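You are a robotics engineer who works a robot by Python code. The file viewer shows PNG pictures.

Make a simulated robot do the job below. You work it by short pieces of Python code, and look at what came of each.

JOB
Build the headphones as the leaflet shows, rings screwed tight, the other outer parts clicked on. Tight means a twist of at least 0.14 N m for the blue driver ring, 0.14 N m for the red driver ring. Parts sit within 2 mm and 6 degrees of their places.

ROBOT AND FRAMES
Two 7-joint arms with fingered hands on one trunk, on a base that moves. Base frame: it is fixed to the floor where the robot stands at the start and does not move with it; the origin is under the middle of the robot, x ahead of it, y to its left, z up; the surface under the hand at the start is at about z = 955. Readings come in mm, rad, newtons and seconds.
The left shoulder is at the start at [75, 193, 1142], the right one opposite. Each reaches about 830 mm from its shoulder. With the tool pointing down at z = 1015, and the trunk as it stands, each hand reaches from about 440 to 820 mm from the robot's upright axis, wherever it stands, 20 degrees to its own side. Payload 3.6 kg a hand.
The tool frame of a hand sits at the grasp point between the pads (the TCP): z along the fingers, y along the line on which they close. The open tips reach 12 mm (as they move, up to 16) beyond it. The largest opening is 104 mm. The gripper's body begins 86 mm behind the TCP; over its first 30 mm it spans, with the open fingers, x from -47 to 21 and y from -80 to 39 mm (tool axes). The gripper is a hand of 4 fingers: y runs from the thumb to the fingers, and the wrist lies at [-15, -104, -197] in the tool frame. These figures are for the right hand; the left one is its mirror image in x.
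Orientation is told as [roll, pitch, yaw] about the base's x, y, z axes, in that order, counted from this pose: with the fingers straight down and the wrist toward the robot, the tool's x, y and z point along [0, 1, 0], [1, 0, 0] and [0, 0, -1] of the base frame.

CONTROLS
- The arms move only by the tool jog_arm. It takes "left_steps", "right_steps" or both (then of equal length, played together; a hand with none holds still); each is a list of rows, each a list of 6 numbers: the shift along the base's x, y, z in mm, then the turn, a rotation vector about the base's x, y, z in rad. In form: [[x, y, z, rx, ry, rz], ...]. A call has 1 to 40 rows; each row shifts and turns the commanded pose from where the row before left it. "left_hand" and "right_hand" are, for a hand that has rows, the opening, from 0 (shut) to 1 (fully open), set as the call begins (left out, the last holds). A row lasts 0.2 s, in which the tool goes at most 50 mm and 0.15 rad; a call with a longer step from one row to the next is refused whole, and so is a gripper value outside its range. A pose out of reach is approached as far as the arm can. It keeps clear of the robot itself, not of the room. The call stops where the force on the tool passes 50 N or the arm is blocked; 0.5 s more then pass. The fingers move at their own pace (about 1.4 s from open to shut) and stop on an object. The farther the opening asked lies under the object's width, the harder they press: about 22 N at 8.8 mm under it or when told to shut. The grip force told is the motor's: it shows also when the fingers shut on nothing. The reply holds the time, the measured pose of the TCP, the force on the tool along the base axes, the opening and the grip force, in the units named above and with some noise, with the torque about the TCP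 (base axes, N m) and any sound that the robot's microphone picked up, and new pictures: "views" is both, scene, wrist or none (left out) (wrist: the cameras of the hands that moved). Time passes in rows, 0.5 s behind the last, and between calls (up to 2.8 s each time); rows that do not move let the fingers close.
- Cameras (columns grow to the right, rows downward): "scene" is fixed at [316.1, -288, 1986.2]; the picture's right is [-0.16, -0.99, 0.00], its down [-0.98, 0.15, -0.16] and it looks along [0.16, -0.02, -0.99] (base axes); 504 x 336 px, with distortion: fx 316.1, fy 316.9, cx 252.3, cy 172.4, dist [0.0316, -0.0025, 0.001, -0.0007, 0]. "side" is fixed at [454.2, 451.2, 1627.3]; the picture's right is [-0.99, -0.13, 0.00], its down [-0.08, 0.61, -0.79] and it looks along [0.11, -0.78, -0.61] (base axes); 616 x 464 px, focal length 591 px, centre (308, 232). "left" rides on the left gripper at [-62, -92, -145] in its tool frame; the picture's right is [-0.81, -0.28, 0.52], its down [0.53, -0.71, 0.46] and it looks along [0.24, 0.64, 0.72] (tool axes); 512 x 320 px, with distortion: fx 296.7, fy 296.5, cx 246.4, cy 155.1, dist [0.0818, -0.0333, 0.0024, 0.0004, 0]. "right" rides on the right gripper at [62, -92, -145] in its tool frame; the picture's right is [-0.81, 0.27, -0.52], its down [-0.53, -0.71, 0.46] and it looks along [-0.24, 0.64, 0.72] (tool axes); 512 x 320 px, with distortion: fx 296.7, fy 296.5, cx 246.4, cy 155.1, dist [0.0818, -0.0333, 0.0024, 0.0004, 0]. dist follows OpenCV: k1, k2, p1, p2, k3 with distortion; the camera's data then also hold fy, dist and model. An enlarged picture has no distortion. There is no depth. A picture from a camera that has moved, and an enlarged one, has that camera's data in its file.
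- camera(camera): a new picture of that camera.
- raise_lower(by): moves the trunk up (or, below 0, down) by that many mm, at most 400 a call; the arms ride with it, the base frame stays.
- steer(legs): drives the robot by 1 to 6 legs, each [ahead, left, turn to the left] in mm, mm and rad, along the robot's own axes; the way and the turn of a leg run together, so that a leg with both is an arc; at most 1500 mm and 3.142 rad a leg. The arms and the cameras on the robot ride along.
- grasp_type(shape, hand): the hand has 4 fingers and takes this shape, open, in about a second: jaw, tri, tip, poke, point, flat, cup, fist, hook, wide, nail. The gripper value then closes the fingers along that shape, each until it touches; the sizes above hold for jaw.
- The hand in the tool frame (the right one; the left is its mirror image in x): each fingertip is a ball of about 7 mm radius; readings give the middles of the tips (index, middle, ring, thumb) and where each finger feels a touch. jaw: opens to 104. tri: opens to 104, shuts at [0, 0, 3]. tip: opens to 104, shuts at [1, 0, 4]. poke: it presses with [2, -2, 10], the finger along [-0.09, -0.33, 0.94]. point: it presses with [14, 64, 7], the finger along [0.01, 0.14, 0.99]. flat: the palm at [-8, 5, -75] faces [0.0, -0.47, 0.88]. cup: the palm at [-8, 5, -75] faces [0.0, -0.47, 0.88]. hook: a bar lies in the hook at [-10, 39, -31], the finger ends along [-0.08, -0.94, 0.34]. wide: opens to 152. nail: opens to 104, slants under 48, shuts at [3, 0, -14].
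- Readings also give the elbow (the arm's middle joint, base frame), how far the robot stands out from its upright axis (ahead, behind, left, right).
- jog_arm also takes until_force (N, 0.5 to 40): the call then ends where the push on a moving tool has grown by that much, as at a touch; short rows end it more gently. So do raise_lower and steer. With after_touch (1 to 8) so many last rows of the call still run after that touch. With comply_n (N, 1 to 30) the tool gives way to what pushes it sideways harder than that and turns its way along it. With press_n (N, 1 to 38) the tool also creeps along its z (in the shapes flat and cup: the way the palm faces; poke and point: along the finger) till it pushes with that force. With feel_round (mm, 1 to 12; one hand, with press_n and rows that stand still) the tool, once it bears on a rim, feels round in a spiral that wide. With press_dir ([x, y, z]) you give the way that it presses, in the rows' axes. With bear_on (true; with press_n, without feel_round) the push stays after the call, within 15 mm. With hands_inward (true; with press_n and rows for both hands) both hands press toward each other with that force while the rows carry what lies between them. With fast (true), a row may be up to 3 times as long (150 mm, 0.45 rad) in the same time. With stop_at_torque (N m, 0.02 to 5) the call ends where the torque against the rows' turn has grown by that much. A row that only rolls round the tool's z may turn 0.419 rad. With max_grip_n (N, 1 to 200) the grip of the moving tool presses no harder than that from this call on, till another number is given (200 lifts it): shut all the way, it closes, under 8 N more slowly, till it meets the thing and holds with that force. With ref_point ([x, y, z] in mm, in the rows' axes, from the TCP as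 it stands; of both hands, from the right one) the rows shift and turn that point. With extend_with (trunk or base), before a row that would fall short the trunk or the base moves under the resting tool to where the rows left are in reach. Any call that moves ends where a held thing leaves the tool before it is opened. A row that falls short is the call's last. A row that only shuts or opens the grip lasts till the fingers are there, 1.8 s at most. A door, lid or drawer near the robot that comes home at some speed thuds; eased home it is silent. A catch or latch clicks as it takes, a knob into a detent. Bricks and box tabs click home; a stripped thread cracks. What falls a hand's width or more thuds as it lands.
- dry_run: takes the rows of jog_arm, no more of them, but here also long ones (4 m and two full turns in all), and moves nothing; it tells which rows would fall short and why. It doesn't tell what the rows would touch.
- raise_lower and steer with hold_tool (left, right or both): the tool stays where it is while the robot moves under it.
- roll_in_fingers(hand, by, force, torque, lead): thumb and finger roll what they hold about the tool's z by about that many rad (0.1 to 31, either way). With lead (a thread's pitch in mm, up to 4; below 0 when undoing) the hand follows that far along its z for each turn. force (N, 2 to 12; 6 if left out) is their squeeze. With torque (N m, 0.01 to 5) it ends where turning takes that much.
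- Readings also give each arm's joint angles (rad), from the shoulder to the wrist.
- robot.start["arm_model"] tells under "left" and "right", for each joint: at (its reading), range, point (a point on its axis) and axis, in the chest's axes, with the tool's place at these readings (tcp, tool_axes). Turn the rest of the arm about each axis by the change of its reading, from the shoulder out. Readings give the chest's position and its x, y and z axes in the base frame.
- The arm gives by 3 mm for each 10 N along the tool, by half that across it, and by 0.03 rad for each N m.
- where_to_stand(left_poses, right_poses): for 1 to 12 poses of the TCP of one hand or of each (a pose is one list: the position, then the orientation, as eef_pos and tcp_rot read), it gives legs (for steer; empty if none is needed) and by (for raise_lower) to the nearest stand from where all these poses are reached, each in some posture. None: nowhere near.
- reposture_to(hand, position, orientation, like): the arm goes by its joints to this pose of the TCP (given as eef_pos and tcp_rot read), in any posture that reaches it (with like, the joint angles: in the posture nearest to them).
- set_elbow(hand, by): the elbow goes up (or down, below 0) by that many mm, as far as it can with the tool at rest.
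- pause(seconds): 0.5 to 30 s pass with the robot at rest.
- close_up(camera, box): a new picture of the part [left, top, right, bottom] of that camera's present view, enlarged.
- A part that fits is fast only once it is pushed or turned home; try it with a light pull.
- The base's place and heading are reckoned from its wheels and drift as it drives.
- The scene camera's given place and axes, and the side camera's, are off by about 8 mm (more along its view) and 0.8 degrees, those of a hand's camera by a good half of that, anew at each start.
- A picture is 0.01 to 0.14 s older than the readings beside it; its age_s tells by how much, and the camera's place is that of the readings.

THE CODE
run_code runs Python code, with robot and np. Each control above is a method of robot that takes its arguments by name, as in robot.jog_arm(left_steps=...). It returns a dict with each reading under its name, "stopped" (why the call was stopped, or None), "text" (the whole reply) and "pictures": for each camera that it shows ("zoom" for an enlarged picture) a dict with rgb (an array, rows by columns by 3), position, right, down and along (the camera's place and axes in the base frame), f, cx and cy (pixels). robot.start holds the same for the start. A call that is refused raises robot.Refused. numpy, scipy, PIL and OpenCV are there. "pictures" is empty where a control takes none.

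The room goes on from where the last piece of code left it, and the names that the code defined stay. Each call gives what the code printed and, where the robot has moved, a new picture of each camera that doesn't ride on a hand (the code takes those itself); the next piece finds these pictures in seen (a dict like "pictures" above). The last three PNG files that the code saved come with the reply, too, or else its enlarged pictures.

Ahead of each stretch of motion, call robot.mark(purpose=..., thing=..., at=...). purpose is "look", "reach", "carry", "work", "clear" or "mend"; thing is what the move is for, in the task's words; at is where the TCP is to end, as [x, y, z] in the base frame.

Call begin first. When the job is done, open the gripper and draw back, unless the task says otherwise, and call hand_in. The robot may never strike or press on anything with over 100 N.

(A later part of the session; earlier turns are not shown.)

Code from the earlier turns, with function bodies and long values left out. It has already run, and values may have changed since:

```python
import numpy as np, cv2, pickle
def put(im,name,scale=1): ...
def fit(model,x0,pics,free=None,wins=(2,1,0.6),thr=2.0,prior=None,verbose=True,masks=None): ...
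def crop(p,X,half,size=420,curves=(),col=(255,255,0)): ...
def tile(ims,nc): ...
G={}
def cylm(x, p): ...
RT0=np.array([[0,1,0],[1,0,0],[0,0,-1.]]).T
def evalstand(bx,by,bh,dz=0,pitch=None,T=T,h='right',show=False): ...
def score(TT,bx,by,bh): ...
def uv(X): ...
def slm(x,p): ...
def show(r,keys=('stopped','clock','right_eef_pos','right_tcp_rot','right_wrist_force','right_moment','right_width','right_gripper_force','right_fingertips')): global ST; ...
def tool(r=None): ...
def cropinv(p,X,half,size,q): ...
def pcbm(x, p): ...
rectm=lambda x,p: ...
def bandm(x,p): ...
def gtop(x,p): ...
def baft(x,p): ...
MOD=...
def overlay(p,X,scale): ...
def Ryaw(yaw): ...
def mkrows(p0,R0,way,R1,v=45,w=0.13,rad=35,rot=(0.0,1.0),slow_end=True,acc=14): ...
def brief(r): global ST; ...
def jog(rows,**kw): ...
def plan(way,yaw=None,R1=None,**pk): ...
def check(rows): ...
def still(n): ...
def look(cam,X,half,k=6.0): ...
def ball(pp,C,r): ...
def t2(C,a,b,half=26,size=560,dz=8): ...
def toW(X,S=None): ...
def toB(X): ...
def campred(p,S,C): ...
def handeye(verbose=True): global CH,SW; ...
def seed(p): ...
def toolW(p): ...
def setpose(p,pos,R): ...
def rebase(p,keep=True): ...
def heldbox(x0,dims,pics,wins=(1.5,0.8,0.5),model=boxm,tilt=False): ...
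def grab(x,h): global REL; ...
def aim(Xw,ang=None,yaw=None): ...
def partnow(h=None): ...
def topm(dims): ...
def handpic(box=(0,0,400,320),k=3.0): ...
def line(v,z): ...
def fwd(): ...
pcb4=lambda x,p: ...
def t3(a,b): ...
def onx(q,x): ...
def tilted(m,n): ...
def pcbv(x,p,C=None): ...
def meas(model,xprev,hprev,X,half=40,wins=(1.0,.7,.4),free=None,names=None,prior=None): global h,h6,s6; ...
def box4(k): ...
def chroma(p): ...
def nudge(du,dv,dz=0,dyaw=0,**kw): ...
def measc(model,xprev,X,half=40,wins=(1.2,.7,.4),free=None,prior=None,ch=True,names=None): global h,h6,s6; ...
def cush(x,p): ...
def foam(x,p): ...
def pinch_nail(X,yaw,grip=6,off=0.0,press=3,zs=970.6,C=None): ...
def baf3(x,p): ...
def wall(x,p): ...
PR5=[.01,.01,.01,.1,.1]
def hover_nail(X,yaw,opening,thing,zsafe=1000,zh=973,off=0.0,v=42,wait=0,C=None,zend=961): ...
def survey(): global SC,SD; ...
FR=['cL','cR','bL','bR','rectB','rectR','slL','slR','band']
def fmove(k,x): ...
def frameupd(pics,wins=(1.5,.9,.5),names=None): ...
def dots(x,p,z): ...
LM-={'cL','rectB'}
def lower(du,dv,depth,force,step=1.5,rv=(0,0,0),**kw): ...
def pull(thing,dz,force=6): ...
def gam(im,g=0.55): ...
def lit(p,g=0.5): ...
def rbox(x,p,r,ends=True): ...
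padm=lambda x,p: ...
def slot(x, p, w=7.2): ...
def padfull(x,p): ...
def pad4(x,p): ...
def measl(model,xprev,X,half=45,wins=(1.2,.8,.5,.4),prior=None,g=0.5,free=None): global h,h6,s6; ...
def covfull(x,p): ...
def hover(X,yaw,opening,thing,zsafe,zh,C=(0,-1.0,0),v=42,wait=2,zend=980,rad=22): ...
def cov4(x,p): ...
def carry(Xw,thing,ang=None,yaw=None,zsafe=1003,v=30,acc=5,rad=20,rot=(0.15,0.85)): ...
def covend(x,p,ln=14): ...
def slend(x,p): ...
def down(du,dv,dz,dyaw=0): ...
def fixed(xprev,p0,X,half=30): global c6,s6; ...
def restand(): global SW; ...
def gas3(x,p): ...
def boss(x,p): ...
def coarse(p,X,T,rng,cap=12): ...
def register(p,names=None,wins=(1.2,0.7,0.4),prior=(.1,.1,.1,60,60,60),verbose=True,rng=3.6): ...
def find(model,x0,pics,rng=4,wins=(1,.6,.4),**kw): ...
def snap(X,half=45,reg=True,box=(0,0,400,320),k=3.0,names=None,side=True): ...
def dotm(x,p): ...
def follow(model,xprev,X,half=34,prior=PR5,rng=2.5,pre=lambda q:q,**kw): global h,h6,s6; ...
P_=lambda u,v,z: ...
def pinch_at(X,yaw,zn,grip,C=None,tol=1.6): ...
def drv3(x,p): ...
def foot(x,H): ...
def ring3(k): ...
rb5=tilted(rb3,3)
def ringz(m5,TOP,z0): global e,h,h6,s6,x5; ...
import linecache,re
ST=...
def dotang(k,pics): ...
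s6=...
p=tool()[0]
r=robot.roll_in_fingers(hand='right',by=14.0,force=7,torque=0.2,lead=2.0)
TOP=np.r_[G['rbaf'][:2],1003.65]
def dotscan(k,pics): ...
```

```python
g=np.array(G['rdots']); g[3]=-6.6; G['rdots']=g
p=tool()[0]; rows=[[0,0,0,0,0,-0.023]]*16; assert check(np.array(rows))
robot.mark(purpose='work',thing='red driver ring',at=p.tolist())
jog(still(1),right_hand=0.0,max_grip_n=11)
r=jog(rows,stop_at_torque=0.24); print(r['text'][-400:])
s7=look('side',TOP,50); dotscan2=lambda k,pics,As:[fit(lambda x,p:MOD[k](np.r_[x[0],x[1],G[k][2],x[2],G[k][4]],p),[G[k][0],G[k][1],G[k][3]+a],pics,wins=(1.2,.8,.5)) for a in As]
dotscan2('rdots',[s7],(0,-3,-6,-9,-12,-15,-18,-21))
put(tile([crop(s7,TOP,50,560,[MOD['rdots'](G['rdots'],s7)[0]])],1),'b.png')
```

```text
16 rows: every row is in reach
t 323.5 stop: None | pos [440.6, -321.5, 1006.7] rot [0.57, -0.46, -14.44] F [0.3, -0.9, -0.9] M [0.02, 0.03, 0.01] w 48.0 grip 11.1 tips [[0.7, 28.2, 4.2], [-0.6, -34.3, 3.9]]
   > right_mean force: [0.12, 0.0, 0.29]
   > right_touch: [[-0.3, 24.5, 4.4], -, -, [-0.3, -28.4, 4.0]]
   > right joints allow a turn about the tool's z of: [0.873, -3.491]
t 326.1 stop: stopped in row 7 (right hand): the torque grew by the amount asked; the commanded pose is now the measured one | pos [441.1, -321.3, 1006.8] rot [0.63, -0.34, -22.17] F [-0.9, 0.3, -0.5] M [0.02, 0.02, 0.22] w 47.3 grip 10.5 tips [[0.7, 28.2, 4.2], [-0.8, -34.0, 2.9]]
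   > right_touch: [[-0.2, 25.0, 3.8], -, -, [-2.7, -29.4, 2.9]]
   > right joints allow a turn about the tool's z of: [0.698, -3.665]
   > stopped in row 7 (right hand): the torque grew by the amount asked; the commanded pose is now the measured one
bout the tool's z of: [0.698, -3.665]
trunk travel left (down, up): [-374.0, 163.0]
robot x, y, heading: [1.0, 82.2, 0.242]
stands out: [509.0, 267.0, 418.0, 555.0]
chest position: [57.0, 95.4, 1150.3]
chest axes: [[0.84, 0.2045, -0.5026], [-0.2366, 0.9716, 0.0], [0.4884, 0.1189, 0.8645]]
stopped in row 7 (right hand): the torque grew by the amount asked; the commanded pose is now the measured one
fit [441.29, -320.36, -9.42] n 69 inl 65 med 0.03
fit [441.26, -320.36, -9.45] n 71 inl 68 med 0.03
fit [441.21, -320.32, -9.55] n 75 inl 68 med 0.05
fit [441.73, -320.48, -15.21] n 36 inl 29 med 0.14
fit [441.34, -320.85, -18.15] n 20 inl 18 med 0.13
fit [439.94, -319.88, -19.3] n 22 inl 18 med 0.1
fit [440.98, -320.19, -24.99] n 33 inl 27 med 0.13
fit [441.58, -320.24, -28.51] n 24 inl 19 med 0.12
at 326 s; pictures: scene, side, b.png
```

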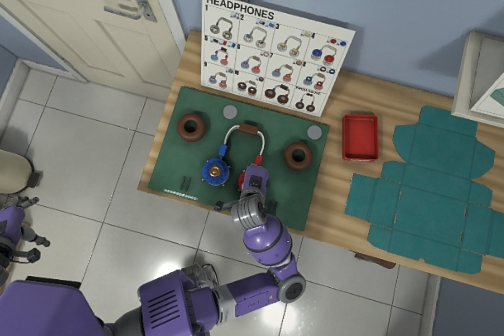

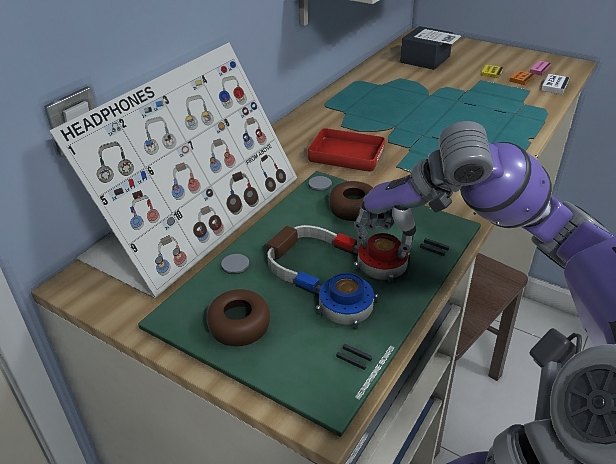

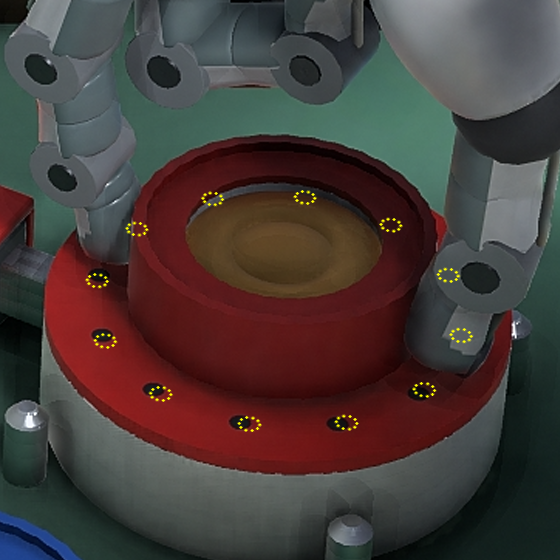

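```python
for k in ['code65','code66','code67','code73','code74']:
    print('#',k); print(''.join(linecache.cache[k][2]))
survey()
ims=[]
for k in ['m1','m2']:
    x0=np.array(G[k]); x=fit(cylm,x0,[SC,SD],wins=(1.5,.8,.5)); print(k,x,uv(x))
    X=np.r_[x[:2],974]
    ims+=[crop(SC,X,40,520,[cylm(x,SC)[0]]),crop(SD,X,40,520,[cylm(x,SD)[0]])]
put(tile(ims,2),'a.png')
```

```text
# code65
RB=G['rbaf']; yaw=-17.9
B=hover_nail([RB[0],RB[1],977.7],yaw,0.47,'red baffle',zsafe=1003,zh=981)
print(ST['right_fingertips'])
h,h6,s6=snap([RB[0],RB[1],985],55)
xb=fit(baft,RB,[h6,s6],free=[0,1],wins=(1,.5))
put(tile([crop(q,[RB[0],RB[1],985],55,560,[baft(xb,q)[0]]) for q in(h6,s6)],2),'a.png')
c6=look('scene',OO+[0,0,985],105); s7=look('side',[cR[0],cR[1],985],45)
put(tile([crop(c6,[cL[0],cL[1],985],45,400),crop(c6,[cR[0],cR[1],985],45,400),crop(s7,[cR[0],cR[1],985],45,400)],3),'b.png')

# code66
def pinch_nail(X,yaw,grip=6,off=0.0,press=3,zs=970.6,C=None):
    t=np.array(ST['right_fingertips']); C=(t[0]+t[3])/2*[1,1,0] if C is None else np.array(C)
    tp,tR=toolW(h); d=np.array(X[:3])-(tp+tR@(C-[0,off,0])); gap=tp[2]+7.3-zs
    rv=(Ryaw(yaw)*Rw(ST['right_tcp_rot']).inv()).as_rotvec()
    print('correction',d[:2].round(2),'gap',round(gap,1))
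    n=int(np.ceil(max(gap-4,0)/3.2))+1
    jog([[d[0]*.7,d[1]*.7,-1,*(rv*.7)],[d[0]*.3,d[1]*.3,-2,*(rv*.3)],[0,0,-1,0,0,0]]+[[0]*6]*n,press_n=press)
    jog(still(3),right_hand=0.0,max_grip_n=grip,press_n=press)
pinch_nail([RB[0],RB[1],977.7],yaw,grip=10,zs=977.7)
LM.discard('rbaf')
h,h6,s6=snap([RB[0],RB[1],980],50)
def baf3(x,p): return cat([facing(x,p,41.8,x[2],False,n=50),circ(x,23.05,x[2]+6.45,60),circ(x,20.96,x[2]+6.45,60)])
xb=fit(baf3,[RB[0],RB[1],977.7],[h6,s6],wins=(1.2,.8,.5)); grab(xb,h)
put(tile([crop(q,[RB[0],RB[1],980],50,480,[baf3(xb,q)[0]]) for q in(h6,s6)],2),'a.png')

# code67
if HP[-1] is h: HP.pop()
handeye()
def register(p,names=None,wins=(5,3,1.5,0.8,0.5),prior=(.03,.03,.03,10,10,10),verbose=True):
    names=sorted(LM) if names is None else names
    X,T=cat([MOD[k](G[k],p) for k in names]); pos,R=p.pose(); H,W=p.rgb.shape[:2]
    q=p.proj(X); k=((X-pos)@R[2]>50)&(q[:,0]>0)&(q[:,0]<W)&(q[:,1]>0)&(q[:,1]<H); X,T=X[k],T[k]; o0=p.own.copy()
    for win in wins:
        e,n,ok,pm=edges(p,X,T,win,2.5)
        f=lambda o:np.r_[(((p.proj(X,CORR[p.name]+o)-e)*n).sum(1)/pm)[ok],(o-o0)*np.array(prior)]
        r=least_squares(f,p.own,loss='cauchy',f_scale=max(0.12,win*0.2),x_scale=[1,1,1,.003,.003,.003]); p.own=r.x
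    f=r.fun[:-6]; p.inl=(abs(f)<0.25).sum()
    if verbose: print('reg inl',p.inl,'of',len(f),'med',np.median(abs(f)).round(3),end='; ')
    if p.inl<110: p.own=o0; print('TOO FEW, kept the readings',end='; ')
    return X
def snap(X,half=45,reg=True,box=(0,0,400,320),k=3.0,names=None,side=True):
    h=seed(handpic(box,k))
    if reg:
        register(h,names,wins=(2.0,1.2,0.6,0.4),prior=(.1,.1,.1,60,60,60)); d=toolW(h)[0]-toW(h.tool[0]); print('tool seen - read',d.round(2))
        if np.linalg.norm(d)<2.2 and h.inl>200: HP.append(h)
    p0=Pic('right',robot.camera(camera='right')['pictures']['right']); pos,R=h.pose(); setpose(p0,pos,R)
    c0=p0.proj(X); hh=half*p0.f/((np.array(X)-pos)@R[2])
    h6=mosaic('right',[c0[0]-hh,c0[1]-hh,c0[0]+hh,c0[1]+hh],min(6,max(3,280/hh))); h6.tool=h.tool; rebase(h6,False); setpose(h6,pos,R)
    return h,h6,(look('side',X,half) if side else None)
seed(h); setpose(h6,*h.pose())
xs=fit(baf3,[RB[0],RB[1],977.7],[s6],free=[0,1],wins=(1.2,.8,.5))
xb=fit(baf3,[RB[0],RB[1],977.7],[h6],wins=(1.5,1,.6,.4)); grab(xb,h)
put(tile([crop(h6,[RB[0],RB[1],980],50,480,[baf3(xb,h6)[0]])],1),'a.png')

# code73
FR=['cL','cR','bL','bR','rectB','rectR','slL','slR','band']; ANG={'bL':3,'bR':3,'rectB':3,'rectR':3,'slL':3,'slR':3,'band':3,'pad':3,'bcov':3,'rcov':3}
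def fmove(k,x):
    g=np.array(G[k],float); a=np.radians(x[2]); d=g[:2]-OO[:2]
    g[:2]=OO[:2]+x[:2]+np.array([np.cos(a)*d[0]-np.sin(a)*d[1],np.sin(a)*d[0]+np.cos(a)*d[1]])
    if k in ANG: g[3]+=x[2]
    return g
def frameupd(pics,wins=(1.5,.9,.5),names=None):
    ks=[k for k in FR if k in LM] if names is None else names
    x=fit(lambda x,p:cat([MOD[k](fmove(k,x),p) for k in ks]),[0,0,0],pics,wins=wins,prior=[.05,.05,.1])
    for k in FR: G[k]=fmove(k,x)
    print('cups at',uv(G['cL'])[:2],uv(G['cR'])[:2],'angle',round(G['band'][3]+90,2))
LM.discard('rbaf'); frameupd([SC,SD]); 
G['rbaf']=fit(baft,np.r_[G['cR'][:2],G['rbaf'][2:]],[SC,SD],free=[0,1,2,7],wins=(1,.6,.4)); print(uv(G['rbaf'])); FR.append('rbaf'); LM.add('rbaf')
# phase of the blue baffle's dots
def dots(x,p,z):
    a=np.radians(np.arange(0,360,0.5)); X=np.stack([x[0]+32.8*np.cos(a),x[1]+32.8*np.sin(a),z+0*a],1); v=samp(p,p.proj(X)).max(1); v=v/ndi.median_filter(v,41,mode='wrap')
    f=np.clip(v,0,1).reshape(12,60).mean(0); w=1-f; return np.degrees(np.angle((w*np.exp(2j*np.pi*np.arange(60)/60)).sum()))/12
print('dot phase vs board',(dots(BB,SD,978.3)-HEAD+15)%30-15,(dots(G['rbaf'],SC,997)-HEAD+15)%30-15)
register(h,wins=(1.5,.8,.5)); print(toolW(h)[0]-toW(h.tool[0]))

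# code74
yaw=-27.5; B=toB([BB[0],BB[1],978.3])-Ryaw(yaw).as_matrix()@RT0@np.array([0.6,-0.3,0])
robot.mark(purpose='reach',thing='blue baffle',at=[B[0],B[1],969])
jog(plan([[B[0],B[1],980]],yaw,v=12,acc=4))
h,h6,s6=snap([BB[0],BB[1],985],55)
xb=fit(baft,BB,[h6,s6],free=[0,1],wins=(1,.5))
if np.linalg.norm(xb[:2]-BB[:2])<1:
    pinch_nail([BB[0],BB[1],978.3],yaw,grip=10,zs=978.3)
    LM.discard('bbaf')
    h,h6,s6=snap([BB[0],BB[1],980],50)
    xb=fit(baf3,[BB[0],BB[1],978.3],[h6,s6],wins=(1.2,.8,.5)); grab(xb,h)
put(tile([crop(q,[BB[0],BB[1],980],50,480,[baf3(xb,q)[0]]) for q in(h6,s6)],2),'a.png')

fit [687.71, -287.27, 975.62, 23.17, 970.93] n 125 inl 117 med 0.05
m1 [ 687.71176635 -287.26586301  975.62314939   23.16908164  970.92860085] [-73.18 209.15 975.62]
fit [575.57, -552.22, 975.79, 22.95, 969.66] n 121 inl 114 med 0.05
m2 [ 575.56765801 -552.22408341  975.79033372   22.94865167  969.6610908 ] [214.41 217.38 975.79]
at 326 s; pictures: a.png
```

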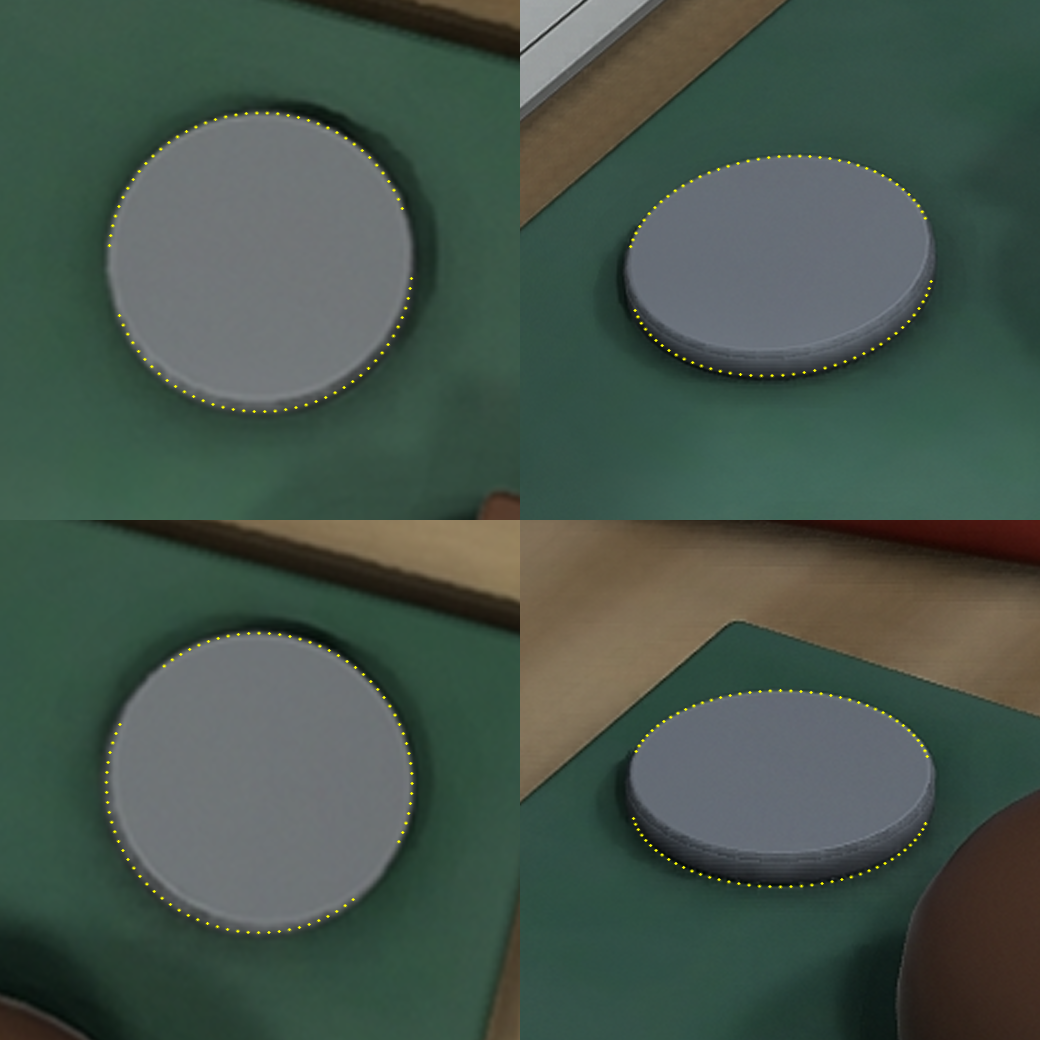

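```python
am=robot.start['arm_model']['right']
print(am.keys() if hasattr(am,'keys') else type(am))
print(am if len(str(am))<2500 else str(am)[:2500])
p=tool()[0]; XM=np.array(G['m2'][:3])
for yw in (0,-5,-10):
    B=toB(XM)
    rows=plan([[p[0],p[1],1036],[B[0],B[1],1036],[B[0],B[1],962]],yw,v=42,rad=22,rot=(0.12,0.85),acc=7)
    print(yw,robot.dry_run(right_steps=np.array(rows).tolist())['text'])
print(ST['right_elbow'],uv(ST['right_elbow']))
```

```text
dict_keys(['at', 'range', 'point', 'axis', 'slides', 'tcp', 'tool_axes'])
{'at': [1.01578, 2.24921, -0.04677, 1.76226, 2.2157, -1.26083, 0.12584], 'range': [[-1.15192, 2.96706], [-0.40143, 2.56563], [-2.56563, 2.56563], [0.03491, 2.51327], [-2.86234, 2.86234], [-2.00713, 2.00713], [-3.00197, 3.00197]], 'point': [[20.0, -124.6, 0.0], [20.0, -192.6, 0.0], [-29.9, -265.5, 31.0], [-130.2, -436.4, 127.4], [-82.6, -447.8, 210.7], [44.5, -424.5, 357.9], [95.1, -424.4, 336.5]], 'axis': [[0.0, -1.0, 0.0], [-0.527, 0.0, -0.8499], [-0.5334, -0.7785, 0.3307], [-0.6363, 0.6269, 0.4496], [0.6487, 0.1193, 0.7516], [0.0488, -0.9921, 0.1154], [0.9212, 0.0001, -0.3891]], 'slides': [False, False, False, False, False, False, False], 'tcp': [233.8, -409.4, 239.7], 'tool_axes': [[0.0, 1.0, 0.0002], [0.8652, -0.0001, 0.5015], [0.5015, 0.0002, -0.8652]]}
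0 every row is in reach
right fingertips at the last pose, as now bent (base frame): [[605.0, -555.0, 957.0], [574.0, -565.0, 1020.0], [571.0, -581.0, 1026.0], [542.0, -557.0, 958.0]]
-5 every row is in reach
right fingertips at the last pose, as now bent (base frame): [[605.0, -558.0, 957.0], [573.0, -565.0, 1020.0], [569.0, -581.0, 1026.0], [542.0, -554.0, 958.0]]
-10 every row is in reach
right fingertips at the last pose, as now bent (base frame): [[604.0, -560.0, 957.0], [572.0, -564.0, 1020.0], [567.0, -580.0, 1026.0], [542.0, -551.0, 958.0]]
[133.6, -374.3, 1010.9] [ 236.45 -258.54 1010.9 ]
at 326 s; pictures: scene, side
```

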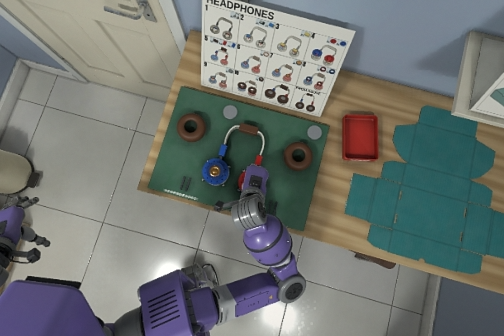

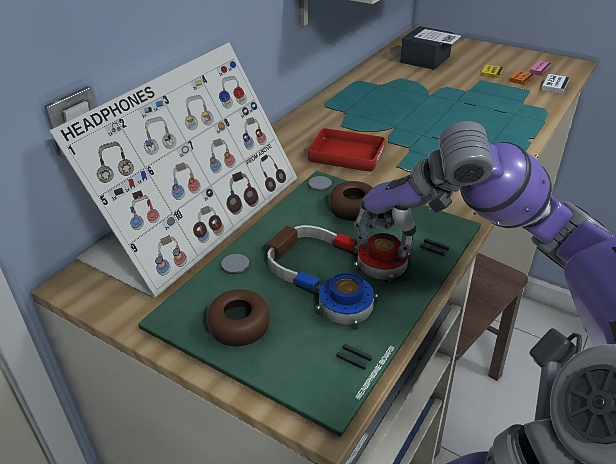

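```python
ch=np.array(ST['chest position']); A=np.array(ST['chest axes'])
S=ch+A.T@np.array([20,-192.6,0]); 
def wrist(P,yaw): return np.array(P)+Ryaw(yaw).as_matrix()@RT0@np.array([-15,-104,-197.])
El=np.array(ST['right_elbow']); W0=wrist(tool()[0],-22.2)
L1=np.linalg.norm(El-S); L2=np.linalg.norm(El-W0); print(S,W0,L1,L2)
def elbow(W,sw):
    d=W-S; D=np.linalg.norm(d); n=d/D; a=(L1**2-L2**2+D*D)/2/D; r=np.sqrt(max(L1**2-a*a,0))
    e1=np.cross(n,[0,0,1]); e1/=np.linalg.norm(e1); e2=np.cross(e1,n)
    return S+a*n+r*(np.cos(sw)*e1+np.sin(sw)*e2),D,r
sws=np.radians(np.arange(-90,90)); sw0=sws[np.argmin([np.linalg.norm(elbow(W0,s)[0]-El) for s in sws])]; print(np.degrees(sw0))
for nm,P,yw in (('m2',toB(XM)*[1,1,0]+[0,0,962],-4),('cu2',[502,-484,990],-20),('m1',[688,-290,962],0),('cu1',[650,-158,990],0)):
    W=wrist(P,yw)
    for sw in (sw0,sw0-0.5):
        E,D,r=elbow(W,sw); print(nm,round(np.degrees(sw)),E.round(),uv(E).round(),round(D),round(r))
```

```text
[ 119.36916  -87.64016 1140.248  ] [ 339.14184738 -295.89261694 1203.8       ] 314.8130965826092 292.5843104836472
-40.0
m2 -40 [ 260. -367. 1106.] [ 177. -147. 1106.] 592 69
m2 -69 [ 283. -351. 1086.] [ 154. -133. 1086.] 592 69
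cu2 -40 [ 157. -384. 1042.] [ 236. -233. 1042.] 470 192
cu2 -69 [ 222. -343.  987.] [ 171. -191.  987.] 470 192
m1 -40 [ 314. -316. 1046.] [ 108. -118. 1046.] 513 162
m1 -69 [ 344. -258.  999.] [  43. -116.  999.] 513 162
cu1 -40 [ 330. -294. 1031.] [  82. -113. 1031.] 438 210
cu1 -69 [ 353. -213.  970.] [  -2. -126.  970.] 438 210
at 326 s; pictures: none, as the robot has not moved
```

```python
p=tool()[0]; yawM=-3
CN=np.array([1.4,-0.7,0])
B=toB(XM)-Ryaw(yawM).as_matrix()@RT0@CN
rows=plan([[p[0],p[1],1036],[B[0],B[1],1030]],yawM,v=44,rad=22,rot=(0.15,0.9),acc=7)
assert check(np.r_[rows,[[0,0,-70,0,0,0]]])
robot.mark(purpose='clear',thing='red driver ring',at=[p[0],p[1],1036])
jog(still(1),right_hand=0.62)
robot.mark(purpose='reach',thing='mesh',at=[B[0],B[1],961])
jog(rows)
r=robot.grasp_type(shape='nail',hand='right'); ST=r; brief(r)
jog(plan([[B[0],B[1],974]],yawM,v=14,acc=5),right_hand=0.47)
print(ST['right_elbow'])
def mesh3(x,p): return cylm([x[0],x[1],x[2],23.1,x[2]-5.0],p)
mesh5=tilted(mesh3,3)
h,h6,s6=snap(XM,40)
xm=find(mesh3,XM,[h6],rng=2.5,prior=[.01,.01,3]); print(xm,xm-XM)
t=np.array(ST['right_fingertips']); C=(t[0]+t[3])/2*[1,1,0]; tp,tR=toolW(h); print('tool',tp,'off',(xm[:3]-(tp+tR@C)).round(2))
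put(tile([crop(h6,XM,40,560,[mesh3(xm,h6)[0]]),crop(s6,XM,40,560,[mesh3(xm,s6)[0]])],2),'a.png')
survey(); frameupd([SC,SD],names=[k for k in FR if k in LM and k!='rdots']); dotscan2('rdots',[SD,SC],(0,-2,-4))
put(tile([crop(SD,TOP,50,560),crop(SC,TOP,50,560)],2),'b.png')
```

```text
14 rows: every row is in reach
t 327.6 stop: None | pos [442.3, -320.7, 1005.8] rot [0.69, -0.17, -22.57] F [-0.1, -0.9, 0.6] M [0.04, 0.02, -0.02] w 67.3 grip 0.1 tips [[-0.7, 39.7, 4.6], [0.1, -40.3, 3.3]]
   > right_mean force: [-0.06, 0.24, 0.15]
   > right joints allow a turn about the tool's z of: [0.698, -3.665]
t 330.7 stop: None | pos [577.0, -557.0, 1028.4] rot [0.0, 0.17, -3.09] F [0.2, -0.4, -0.3] M [-0.03, 0.04, 0.01] w 67.3 grip 0.1 tips [[-0.7, 39.7, 4.6], [0.1, -40.3, 3.3]]
   > right joints allow a turn about the tool's z of: [1.745, 0.0]
t 331.6 stop: None | pos [577.1, -557.0, 1028.5] rot [0.0, 0.17, -3.09] F [-0.3, 1.2, 0.0] M [0.03, -0.03, -0.02] w 93.2 grip 0.1 tips [[1.1, 58.2, 1.8], [0.1, -58.7, 1.7]]
t 333.6 stop: None | pos [575.1, -557.2, 976.5] rot [0.0, 0.17, -3.09] F [-0.5, 0.5, -0.7] M [-0.01, -0.02, 0.01] w 50.2 grip 0.1 tips [[0.7, 31.3, -13.3], [1.2, -33.1, -13.2]]
   > right joints allow a turn about the tool's z of: [1.745, 0.0]
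[259.5, -365.9, 1169.5]
reg shift [-1.  -1.4] inl 49 of 49 med 0.044; TOO FEW, kept the readings; tool seen - read [-0.  0.  0.]
fit [576.55, -550.74, 975.65] n 36 inl 34 med 0.07
[ 576.54732616 -550.7412064   975.64579899] [ 0.92515267  1.51476769 -0.13920843]
tool [ 575.89594383 -553.28715052  979.34477892] off [ 1.5   1.55 -3.7 ]
fit [0.03, -0.03, 0.0] n 562 inl 541 med 0.1
cups at [-59.62   1.68] [59.43 -1.29] angle -25.96
fit [441.21, -320.37, -9.98] n 176 inl 170 med 0.05
fit [441.21, -320.37, -9.99] n 176 inl 171 med 0.05
fit [441.2, -320.36, -10.0] n 183 inl 179 med 0.05
at 334 s; pictures: scene, side, a.png, b.png
```

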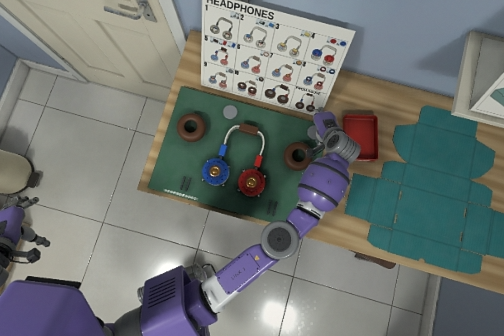

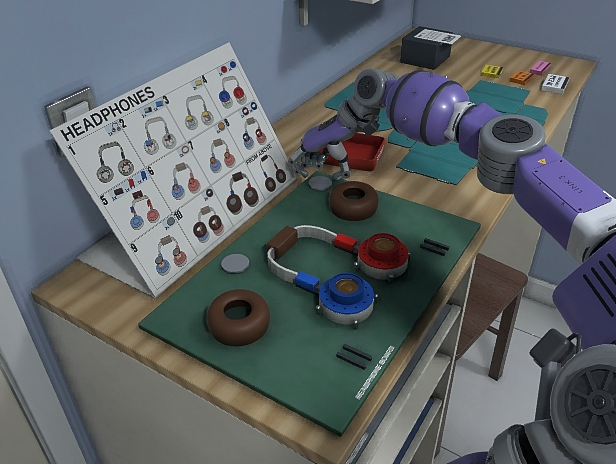

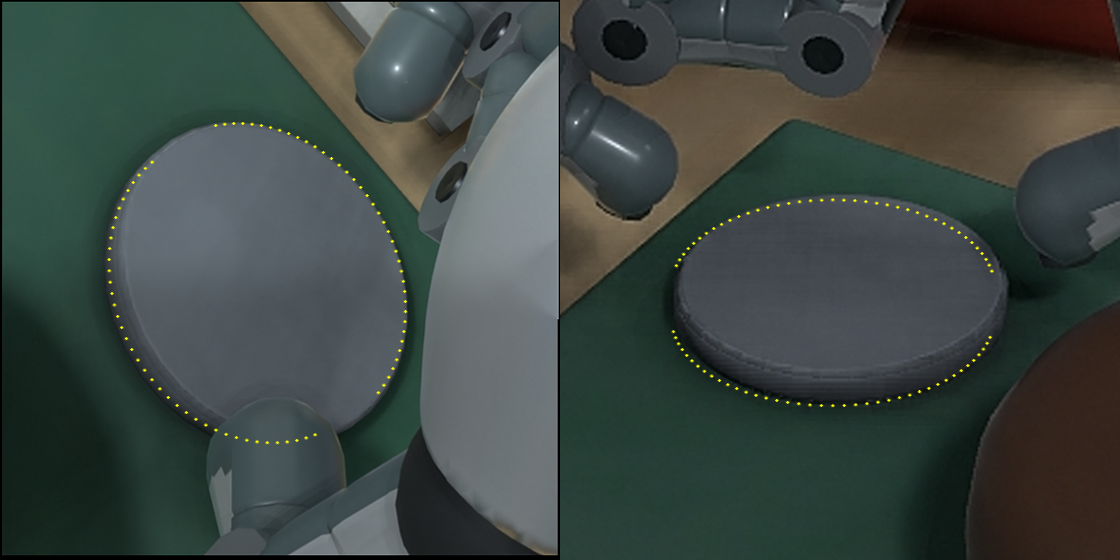

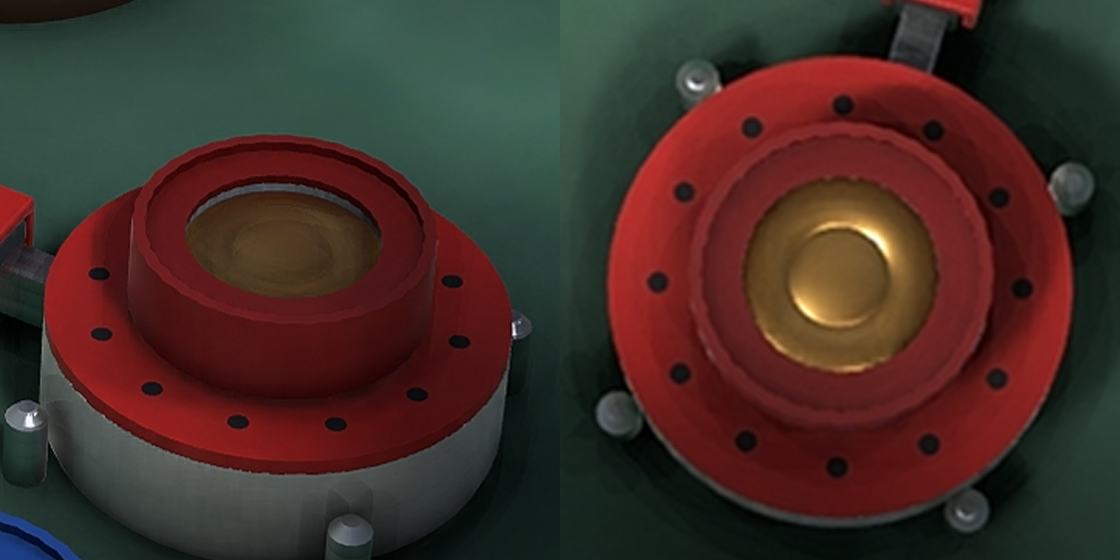

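```python
g=np.array(G['rdots']); g[:2]=[441.21,-320.37]; g[3]=-9.99; G['rdots']=g
LM.discard('m2')
pinch_nail(xm-[.2,.2,0],yawM,grip=6)
h,h6,s6=snap(XM,40)
x5=find(mesh5,[*xm[:3],0,0],[h6],rng=2.5,prior=[.01,.01,3,.5,.5]); print(x5); grab(x5[:3],h)
put(tile([crop(h6,XM,40,560,[mesh5(x5,h6)[0]]),crop(s6,XM,40,560,[mesh5(x5,s6)[0]])],2),'a.png')
```

```text
correction [1.3  1.35] gap 16.0
t 335.5 stop: None | pos [575.5, -556.5, 962.9] rot [-0.06, -0.4, -3.04] F [-0.1, 1.2, 0.8] M [-0.03, 0.04, -0.02] w 49.1 grip 0.0 tips [[0.7, 31.3, -13.3], [0.9, -33.2, -13.5]]
   > right_mean force: [0.12, -0.03, 0.07]
   > right_touch: [-, -, -, [-3.2, -27.8, -5.3]]
   > right joints allow a turn about the tool's z of: [1.745, 0.0]
t 337.1 stop: None | pos [575.8, -555.7, 960.5] rot [0.06, -0.46, -3.15] F [-0.2, -0.5, 2.7] M [0.01, -0.04, 0.03] w 42.1 grip 4.8 tips [[0.7, 28.4, -14.1], [1.3, -28.7, -15.5]]
   > right_mean force: [-0.2, -0.01, 2.47]
   > right_touch: [[1.2, 24.4, -9.9], -, -, [0.8, -23.1, -10.1]]
   > right joints allow a turn about the tool's z of: [1.745, 0.0]
reg shift [-3.6 -3.6] inl 0 of 0 med nan; TOO FEW, kept the readings; tool seen - read [-0.  0.  0.]
fit [576.34, -549.9, 975.23, 0.4, 0.03] n 34 inl 34 med 0.03
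[ 576.34129146 -549.90119482  975.23205434    0.40292833    0.02703617]
in tool [  1.89  -0.25 -11.8 ] 0
at 337 s; pictures: scene, side, a.png
```

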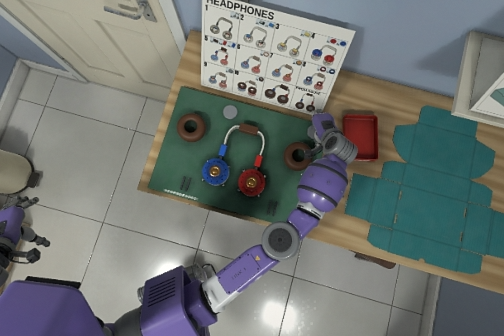

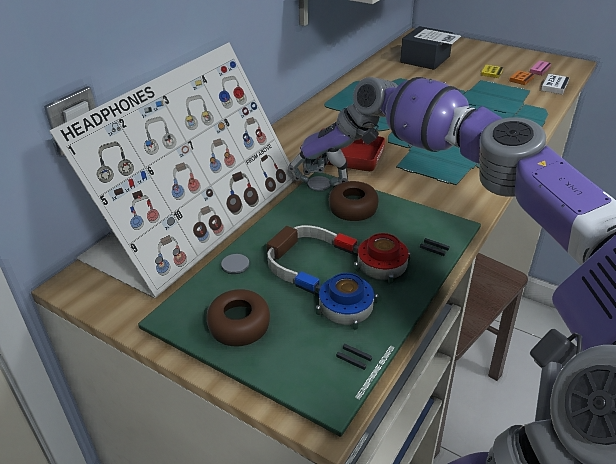

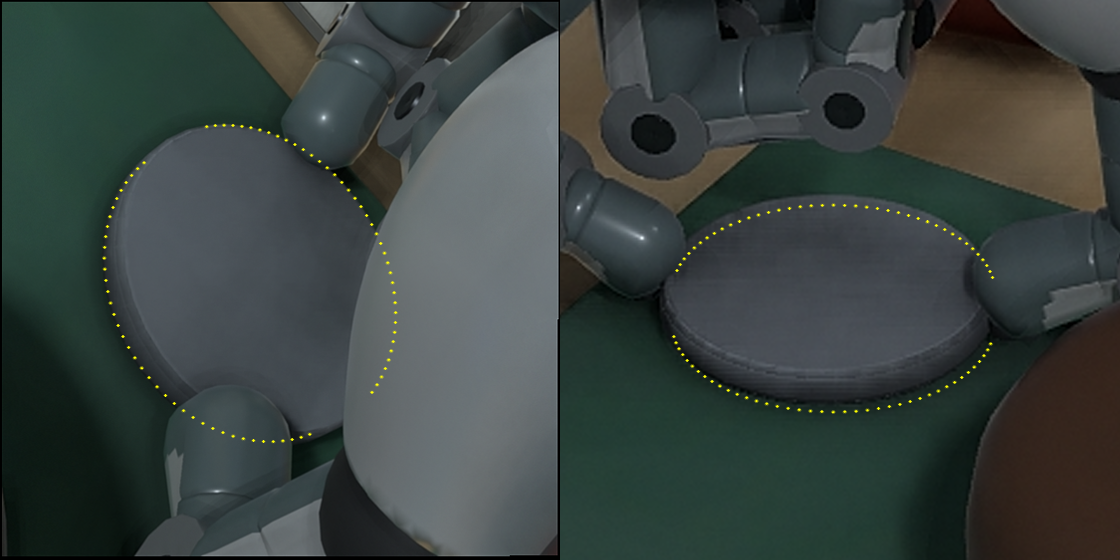

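```python
RT=np.r_[G['rbaf'][:2],1015.6]   # top of the red ring
G['rring']=np.r_[RT[:2],1015.6,G['bring'][3],1015.6+G['bring'][4]-G['bring'][2],G['bring'][5],1015.6+G['bring'][6]-G['bring'][2]]
g0=G['bring'].copy(); G['bring']=np.r_[G['bbaf'][:2],G['rring'][2:]]
for k in('rring','bring'):
    if k not in FR: FR.append(k)
for k in ('rring','bring'):
    x=find(rb5,[*G[k][:3],0,0],[SC,SD],rng=1.5,prior=PR5); print(k,x.round(2),uv(x)-uv(G[k]))
carry(RT+[0,0,5+5.0],'mesh',yaw=-15,zsafe=1026,v=30,acc=4)
h,h6,s6=snap(RT+[0,0,4],36)
x5=find(mesh5,[*partnow(h)[:3],0,0],[h6,s6],rng=3,prior=PR5); e=uv(foot(x5,5))-uv(RT); print(x5.round(2),e); grab(x5[:3],h)
put(tile([crop(h6,RT+[0,0,4],36,560,[mesh5(x5,h6)[0]]),crop(s6,RT+[0,0,4],36,560,[mesh5(x5,s6)[0]])],2),'a.png'); print(ST['right_elbow'])
```

```text
fit [441.17, -320.36, 1015.7, 0.06, -0.09] n 176 inl 162 med 0.09
rring [ 441.17 -320.36 1015.7     0.06   -0.09] [-0.01 -0.1   0.1 ]
fit [493.25, -213.12, 1015.62, -0.46, -0.24] n 175 inl 168 med 0.08
bring [ 493.25 -213.12 1015.62   -0.46   -0.24] [-0.1  -0.21  0.02]
19 rows: every row is in reach
t 341.3 stop: None | pos [441.6, -326.2, 1010.4] rot [0.0, 0.17, -14.95] F [0.0, -1.0, -0.5] M [0.02, -0.01, 0.03] w 41.3 grip 6.2 tips [[0.7, 28.4, -14.1], [1.0, -28.2, -14.6]]
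   > right_touch: [[0.0, 24.9, -8.1], -, -, [1.3, -23.2, -7.7]]
   > right joints allow a turn about the tool's z of: [0.873, -2.094]
reg shift [-0.2  0. ] inl 264 of 276 med 0.071; tool seen - read [-0.34 -0.2   1.13]
fit [442.83, -320.69, 1023.9, -1.55, -2.66] n 104 inl 100 med 0.06
[ 442.83 -320.69 1023.9    -1.55   -2.66] [-0.16  1.41  3.31]
in tool [ 3.22 -0.62 -9.9 ] 0
[130.7, -371.9, 1013.9]
at 341 s; pictures: scene, side, a.png
```

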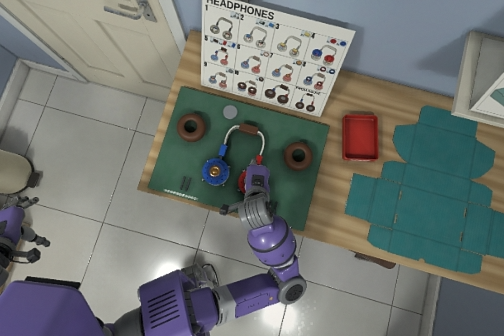

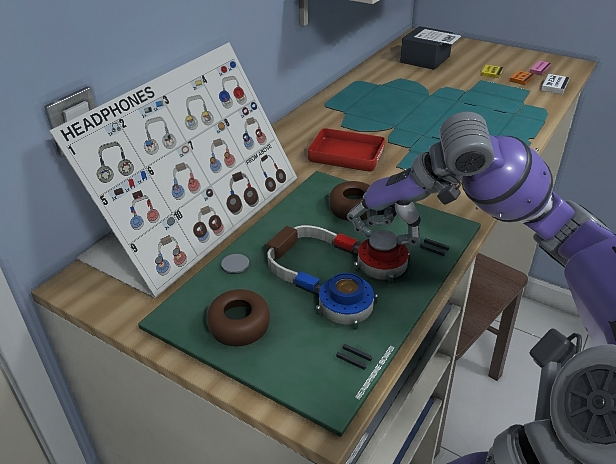

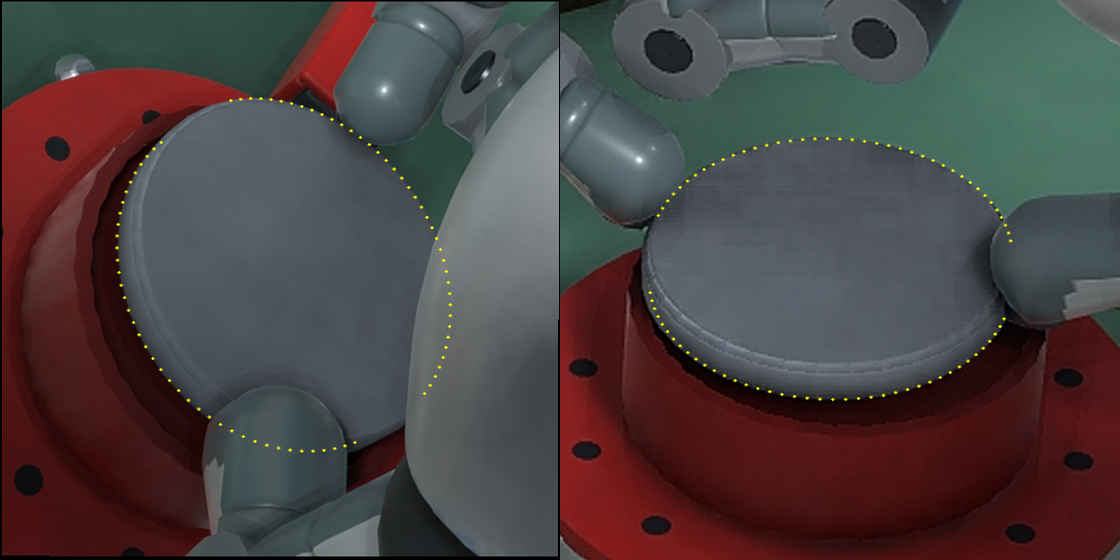

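```python
down(-e[0]*.85,-e[1]*.85,-1.6)
x5=follow(mesh5,x5,RT+[0,0,3],36); e=uv(foot(x5,5))-uv(RT); print(x5.round(2),e)
if np.hypot(*e[:2])>0.8:
    nudge(-e[0]*.85,-e[1]*.85,-0.3)
    x5=follow(mesh5,x5,RT+[0,0,3],36); e=uv(foot(x5,5))-uv(RT); print(x5.round(2),e)
if np.hypot(*e[:2])<=0.8:
    lower(-e[0]*.5,-e[1]*.5,e[2]+3.5,2.5,step=1.2)
    x5=follow(mesh5,x5,RT+[0,0,2],36); e=uv(foot(x5,5))-uv(RT); print(x5.round(2),e)
put(tile([crop(h6,RT+[0,0,4],36,560,[mesh5(x5,h6)[0]]),crop(s6,RT+[0,0,4],36,560,[mesh5(x5,s6)[0]])],2),'a.png')
```

```text
t 342.2 stop: None | pos [440.1, -325.9, 1009.4] rot [0.0, 0.17, -14.95] F [-1.1, 0.4, -0.1] M [-0.01, -0.03, 0.0] w 41.3 grip 6.3 tips [[0.7, 28.4, -14.1], [1.0, -28.2, -14.6]]
   > right_touch: [[0.2, 24.0, -8.2], -, -, [0.9, -22.2, -8.1]]
   > right joints allow a turn about the tool's z of: [0.873, -2.094]
reg shift [ 0.  -0.4] inl 259 of 271 med 0.065; tool seen - read [ 0.12 -0.27 -0.22]
moved [ 0.22 -1.03 -2.35]
fit [441.92, -320.52, 1021.53, -1.55, -2.75] n 107 inl 101 med 0.04
[ 441.92 -320.52 1021.53   -1.55   -2.75] [0.07 0.51 0.93]
t 343.9 stop: stopped in row 6 (right hand): the force on the tool changed by as much as was asked; the commanded pose now lies on the row's line, as far along as the tool got | pos [439.1, -325.4, 1007.9] rot [0.0, 0.17, -14.95] F [-0.5, -0.5, 0.3] M [-0.02, -0.03, 0.01] w 41.3 grip 5.9 tips [[0.7, 28.4, -14.1], [1.0, -28.2, -14.6]]
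   > right_touch: [[-0.4, 24.4, -8.0], -, -, [2.0, -22.9, -7.8]]
   > right joints allow a turn about the tool's z of: [0.873, -2.269]
   > stopped in row 6 (right hand): the force on the tool changed by as much as was asked; the commanded pose now lies on the row's line, as far along as the tool got
reg shift [-0.4 -0.4] inl 259 of 268 med 0.068; tool seen - read [ 0.4  -0.56 -0.44]
moved [ 0.11 -0.74 -1.7 ]
fit [441.54, -320.35, 1019.99, -1.28, -1.72] n 93 inl 90 med 0.06
[ 441.54 -320.35 1019.99   -1.28   -1.72] [-0.02  0.12 -0.61]
at 344 s; pictures: scene, side, a.png
```

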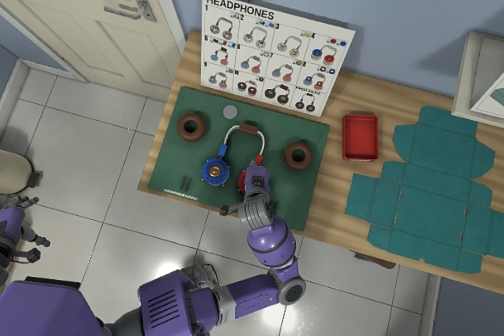

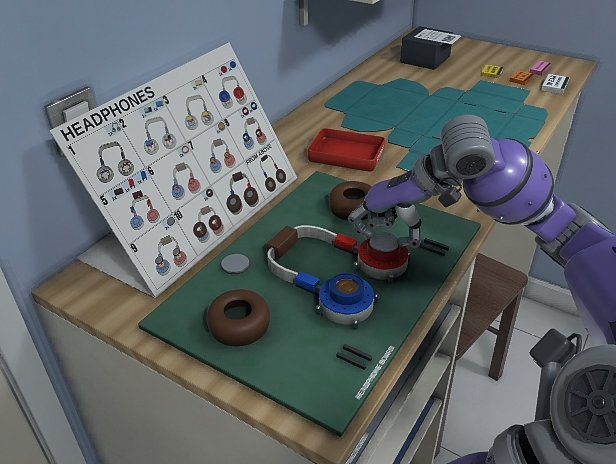

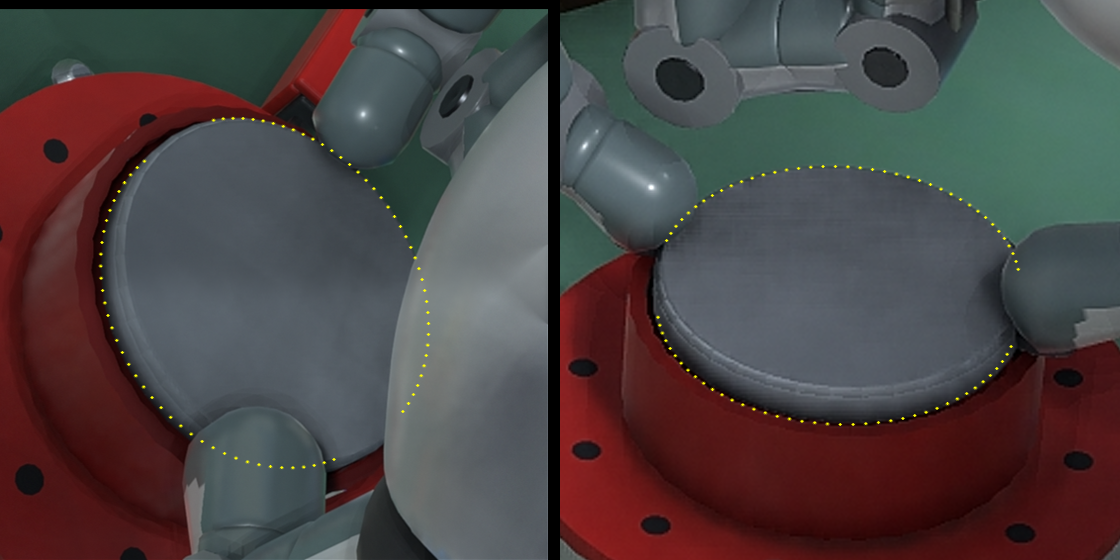

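```python
p=tool()[0]; XM=np.array(G['m1'][:3]); yawM=-10
robot.mark(purpose='clear',thing='mesh',at=[p[0],p[1],1030])
jog(still(1),right_hand=0.47)
jog(plan([[p[0],p[1],1030]],-15,v=10,acc=5))
B=toB(XM)-Ryaw(yawM).as_matrix()@RT0@CN
robot.mark(purpose='reach',thing='mesh',at=[B[0],B[1],961])
r=robot.set_elbow(hand='right',by=220); ST=r; brief(r); print(ST['right_elbow'],ST['right_joint angles'])
sb=look('side',RT,40); cb=look('scene',RT,40)
xb=find(mesh5,[RT[0],RT[1],1019,0,0],[sb],rng=2,prior=[1,1,.01,1,1]); print('red mesh',xb,uv(xb)-uv(RT))
put(tile([crop(sb,RT,40,560,[mesh5(xb,sb)[0]]),crop(cb,RT,40,560,[mesh5(xb,cb)[0]])],2),'b.png')
print(uv(G['m1']),uv(G['cu1']),uv(G['pad']))
```

```text
t 345.2 stop: None | pos [439.2, -325.5, 1007.8] rot [0.0, 0.17, -14.95] F [0.3, -0.3, 0.7] M [0.01, 0.03, 0.01] w 49.6 grip 0.0 tips [[1.5, 31.2, -13.1], [0.5, -31.7, -13.3]]
   > right_mean force: [-0.1, 0.07, 0.12]
   > right joints allow a turn about the tool's z of: [0.873, -2.269]
t 346.4 stop: None | pos [438.8, -324.8, 1029.7] rot [0.0, 0.29, -14.95] F [-0.4, -0.1, 0.5] M [0.0, -0.03, 0.02] w 49.5 grip 0.1 tips [[1.5, 31.2, -13.1], [0.5, -31.7, -13.3]]
   > right joints allow a turn about the tool's z of: [0.698, -2.094]
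t 348.6 stop: None | pos [438.9, -324.7, 1029.9] rot [0.0, 0.17, -14.95] F [0.5, 0.5, -0.5] M [0.04, -0.02, -0.05] w 49.5 grip 0.0 tips [[1.5, 31.2, -13.1], [0.5, -31.7, -13.3]]
   > right hand out of reach, approached as far as the arm can: row 1
[66.9, -396.8, 1159.0] [-1.133, 1.068, 1.944, 2.206, 1.389, -1.271, 0.681]
fit [440.96, -320.9, 1019.43, -0.08, -1.22] n 59 inl 58 med 0.05
red mesh [ 440.96174308 -320.8987944  1019.42718162   -0.07789848   -1.21665891] [ 0.57 -0.07  3.83]
[-73.13 209.16 975.51] [-177.31  120.6   961.03] [  3.58 164.14 999.73]
at 349 s; pictures: scene, side, b.png
```

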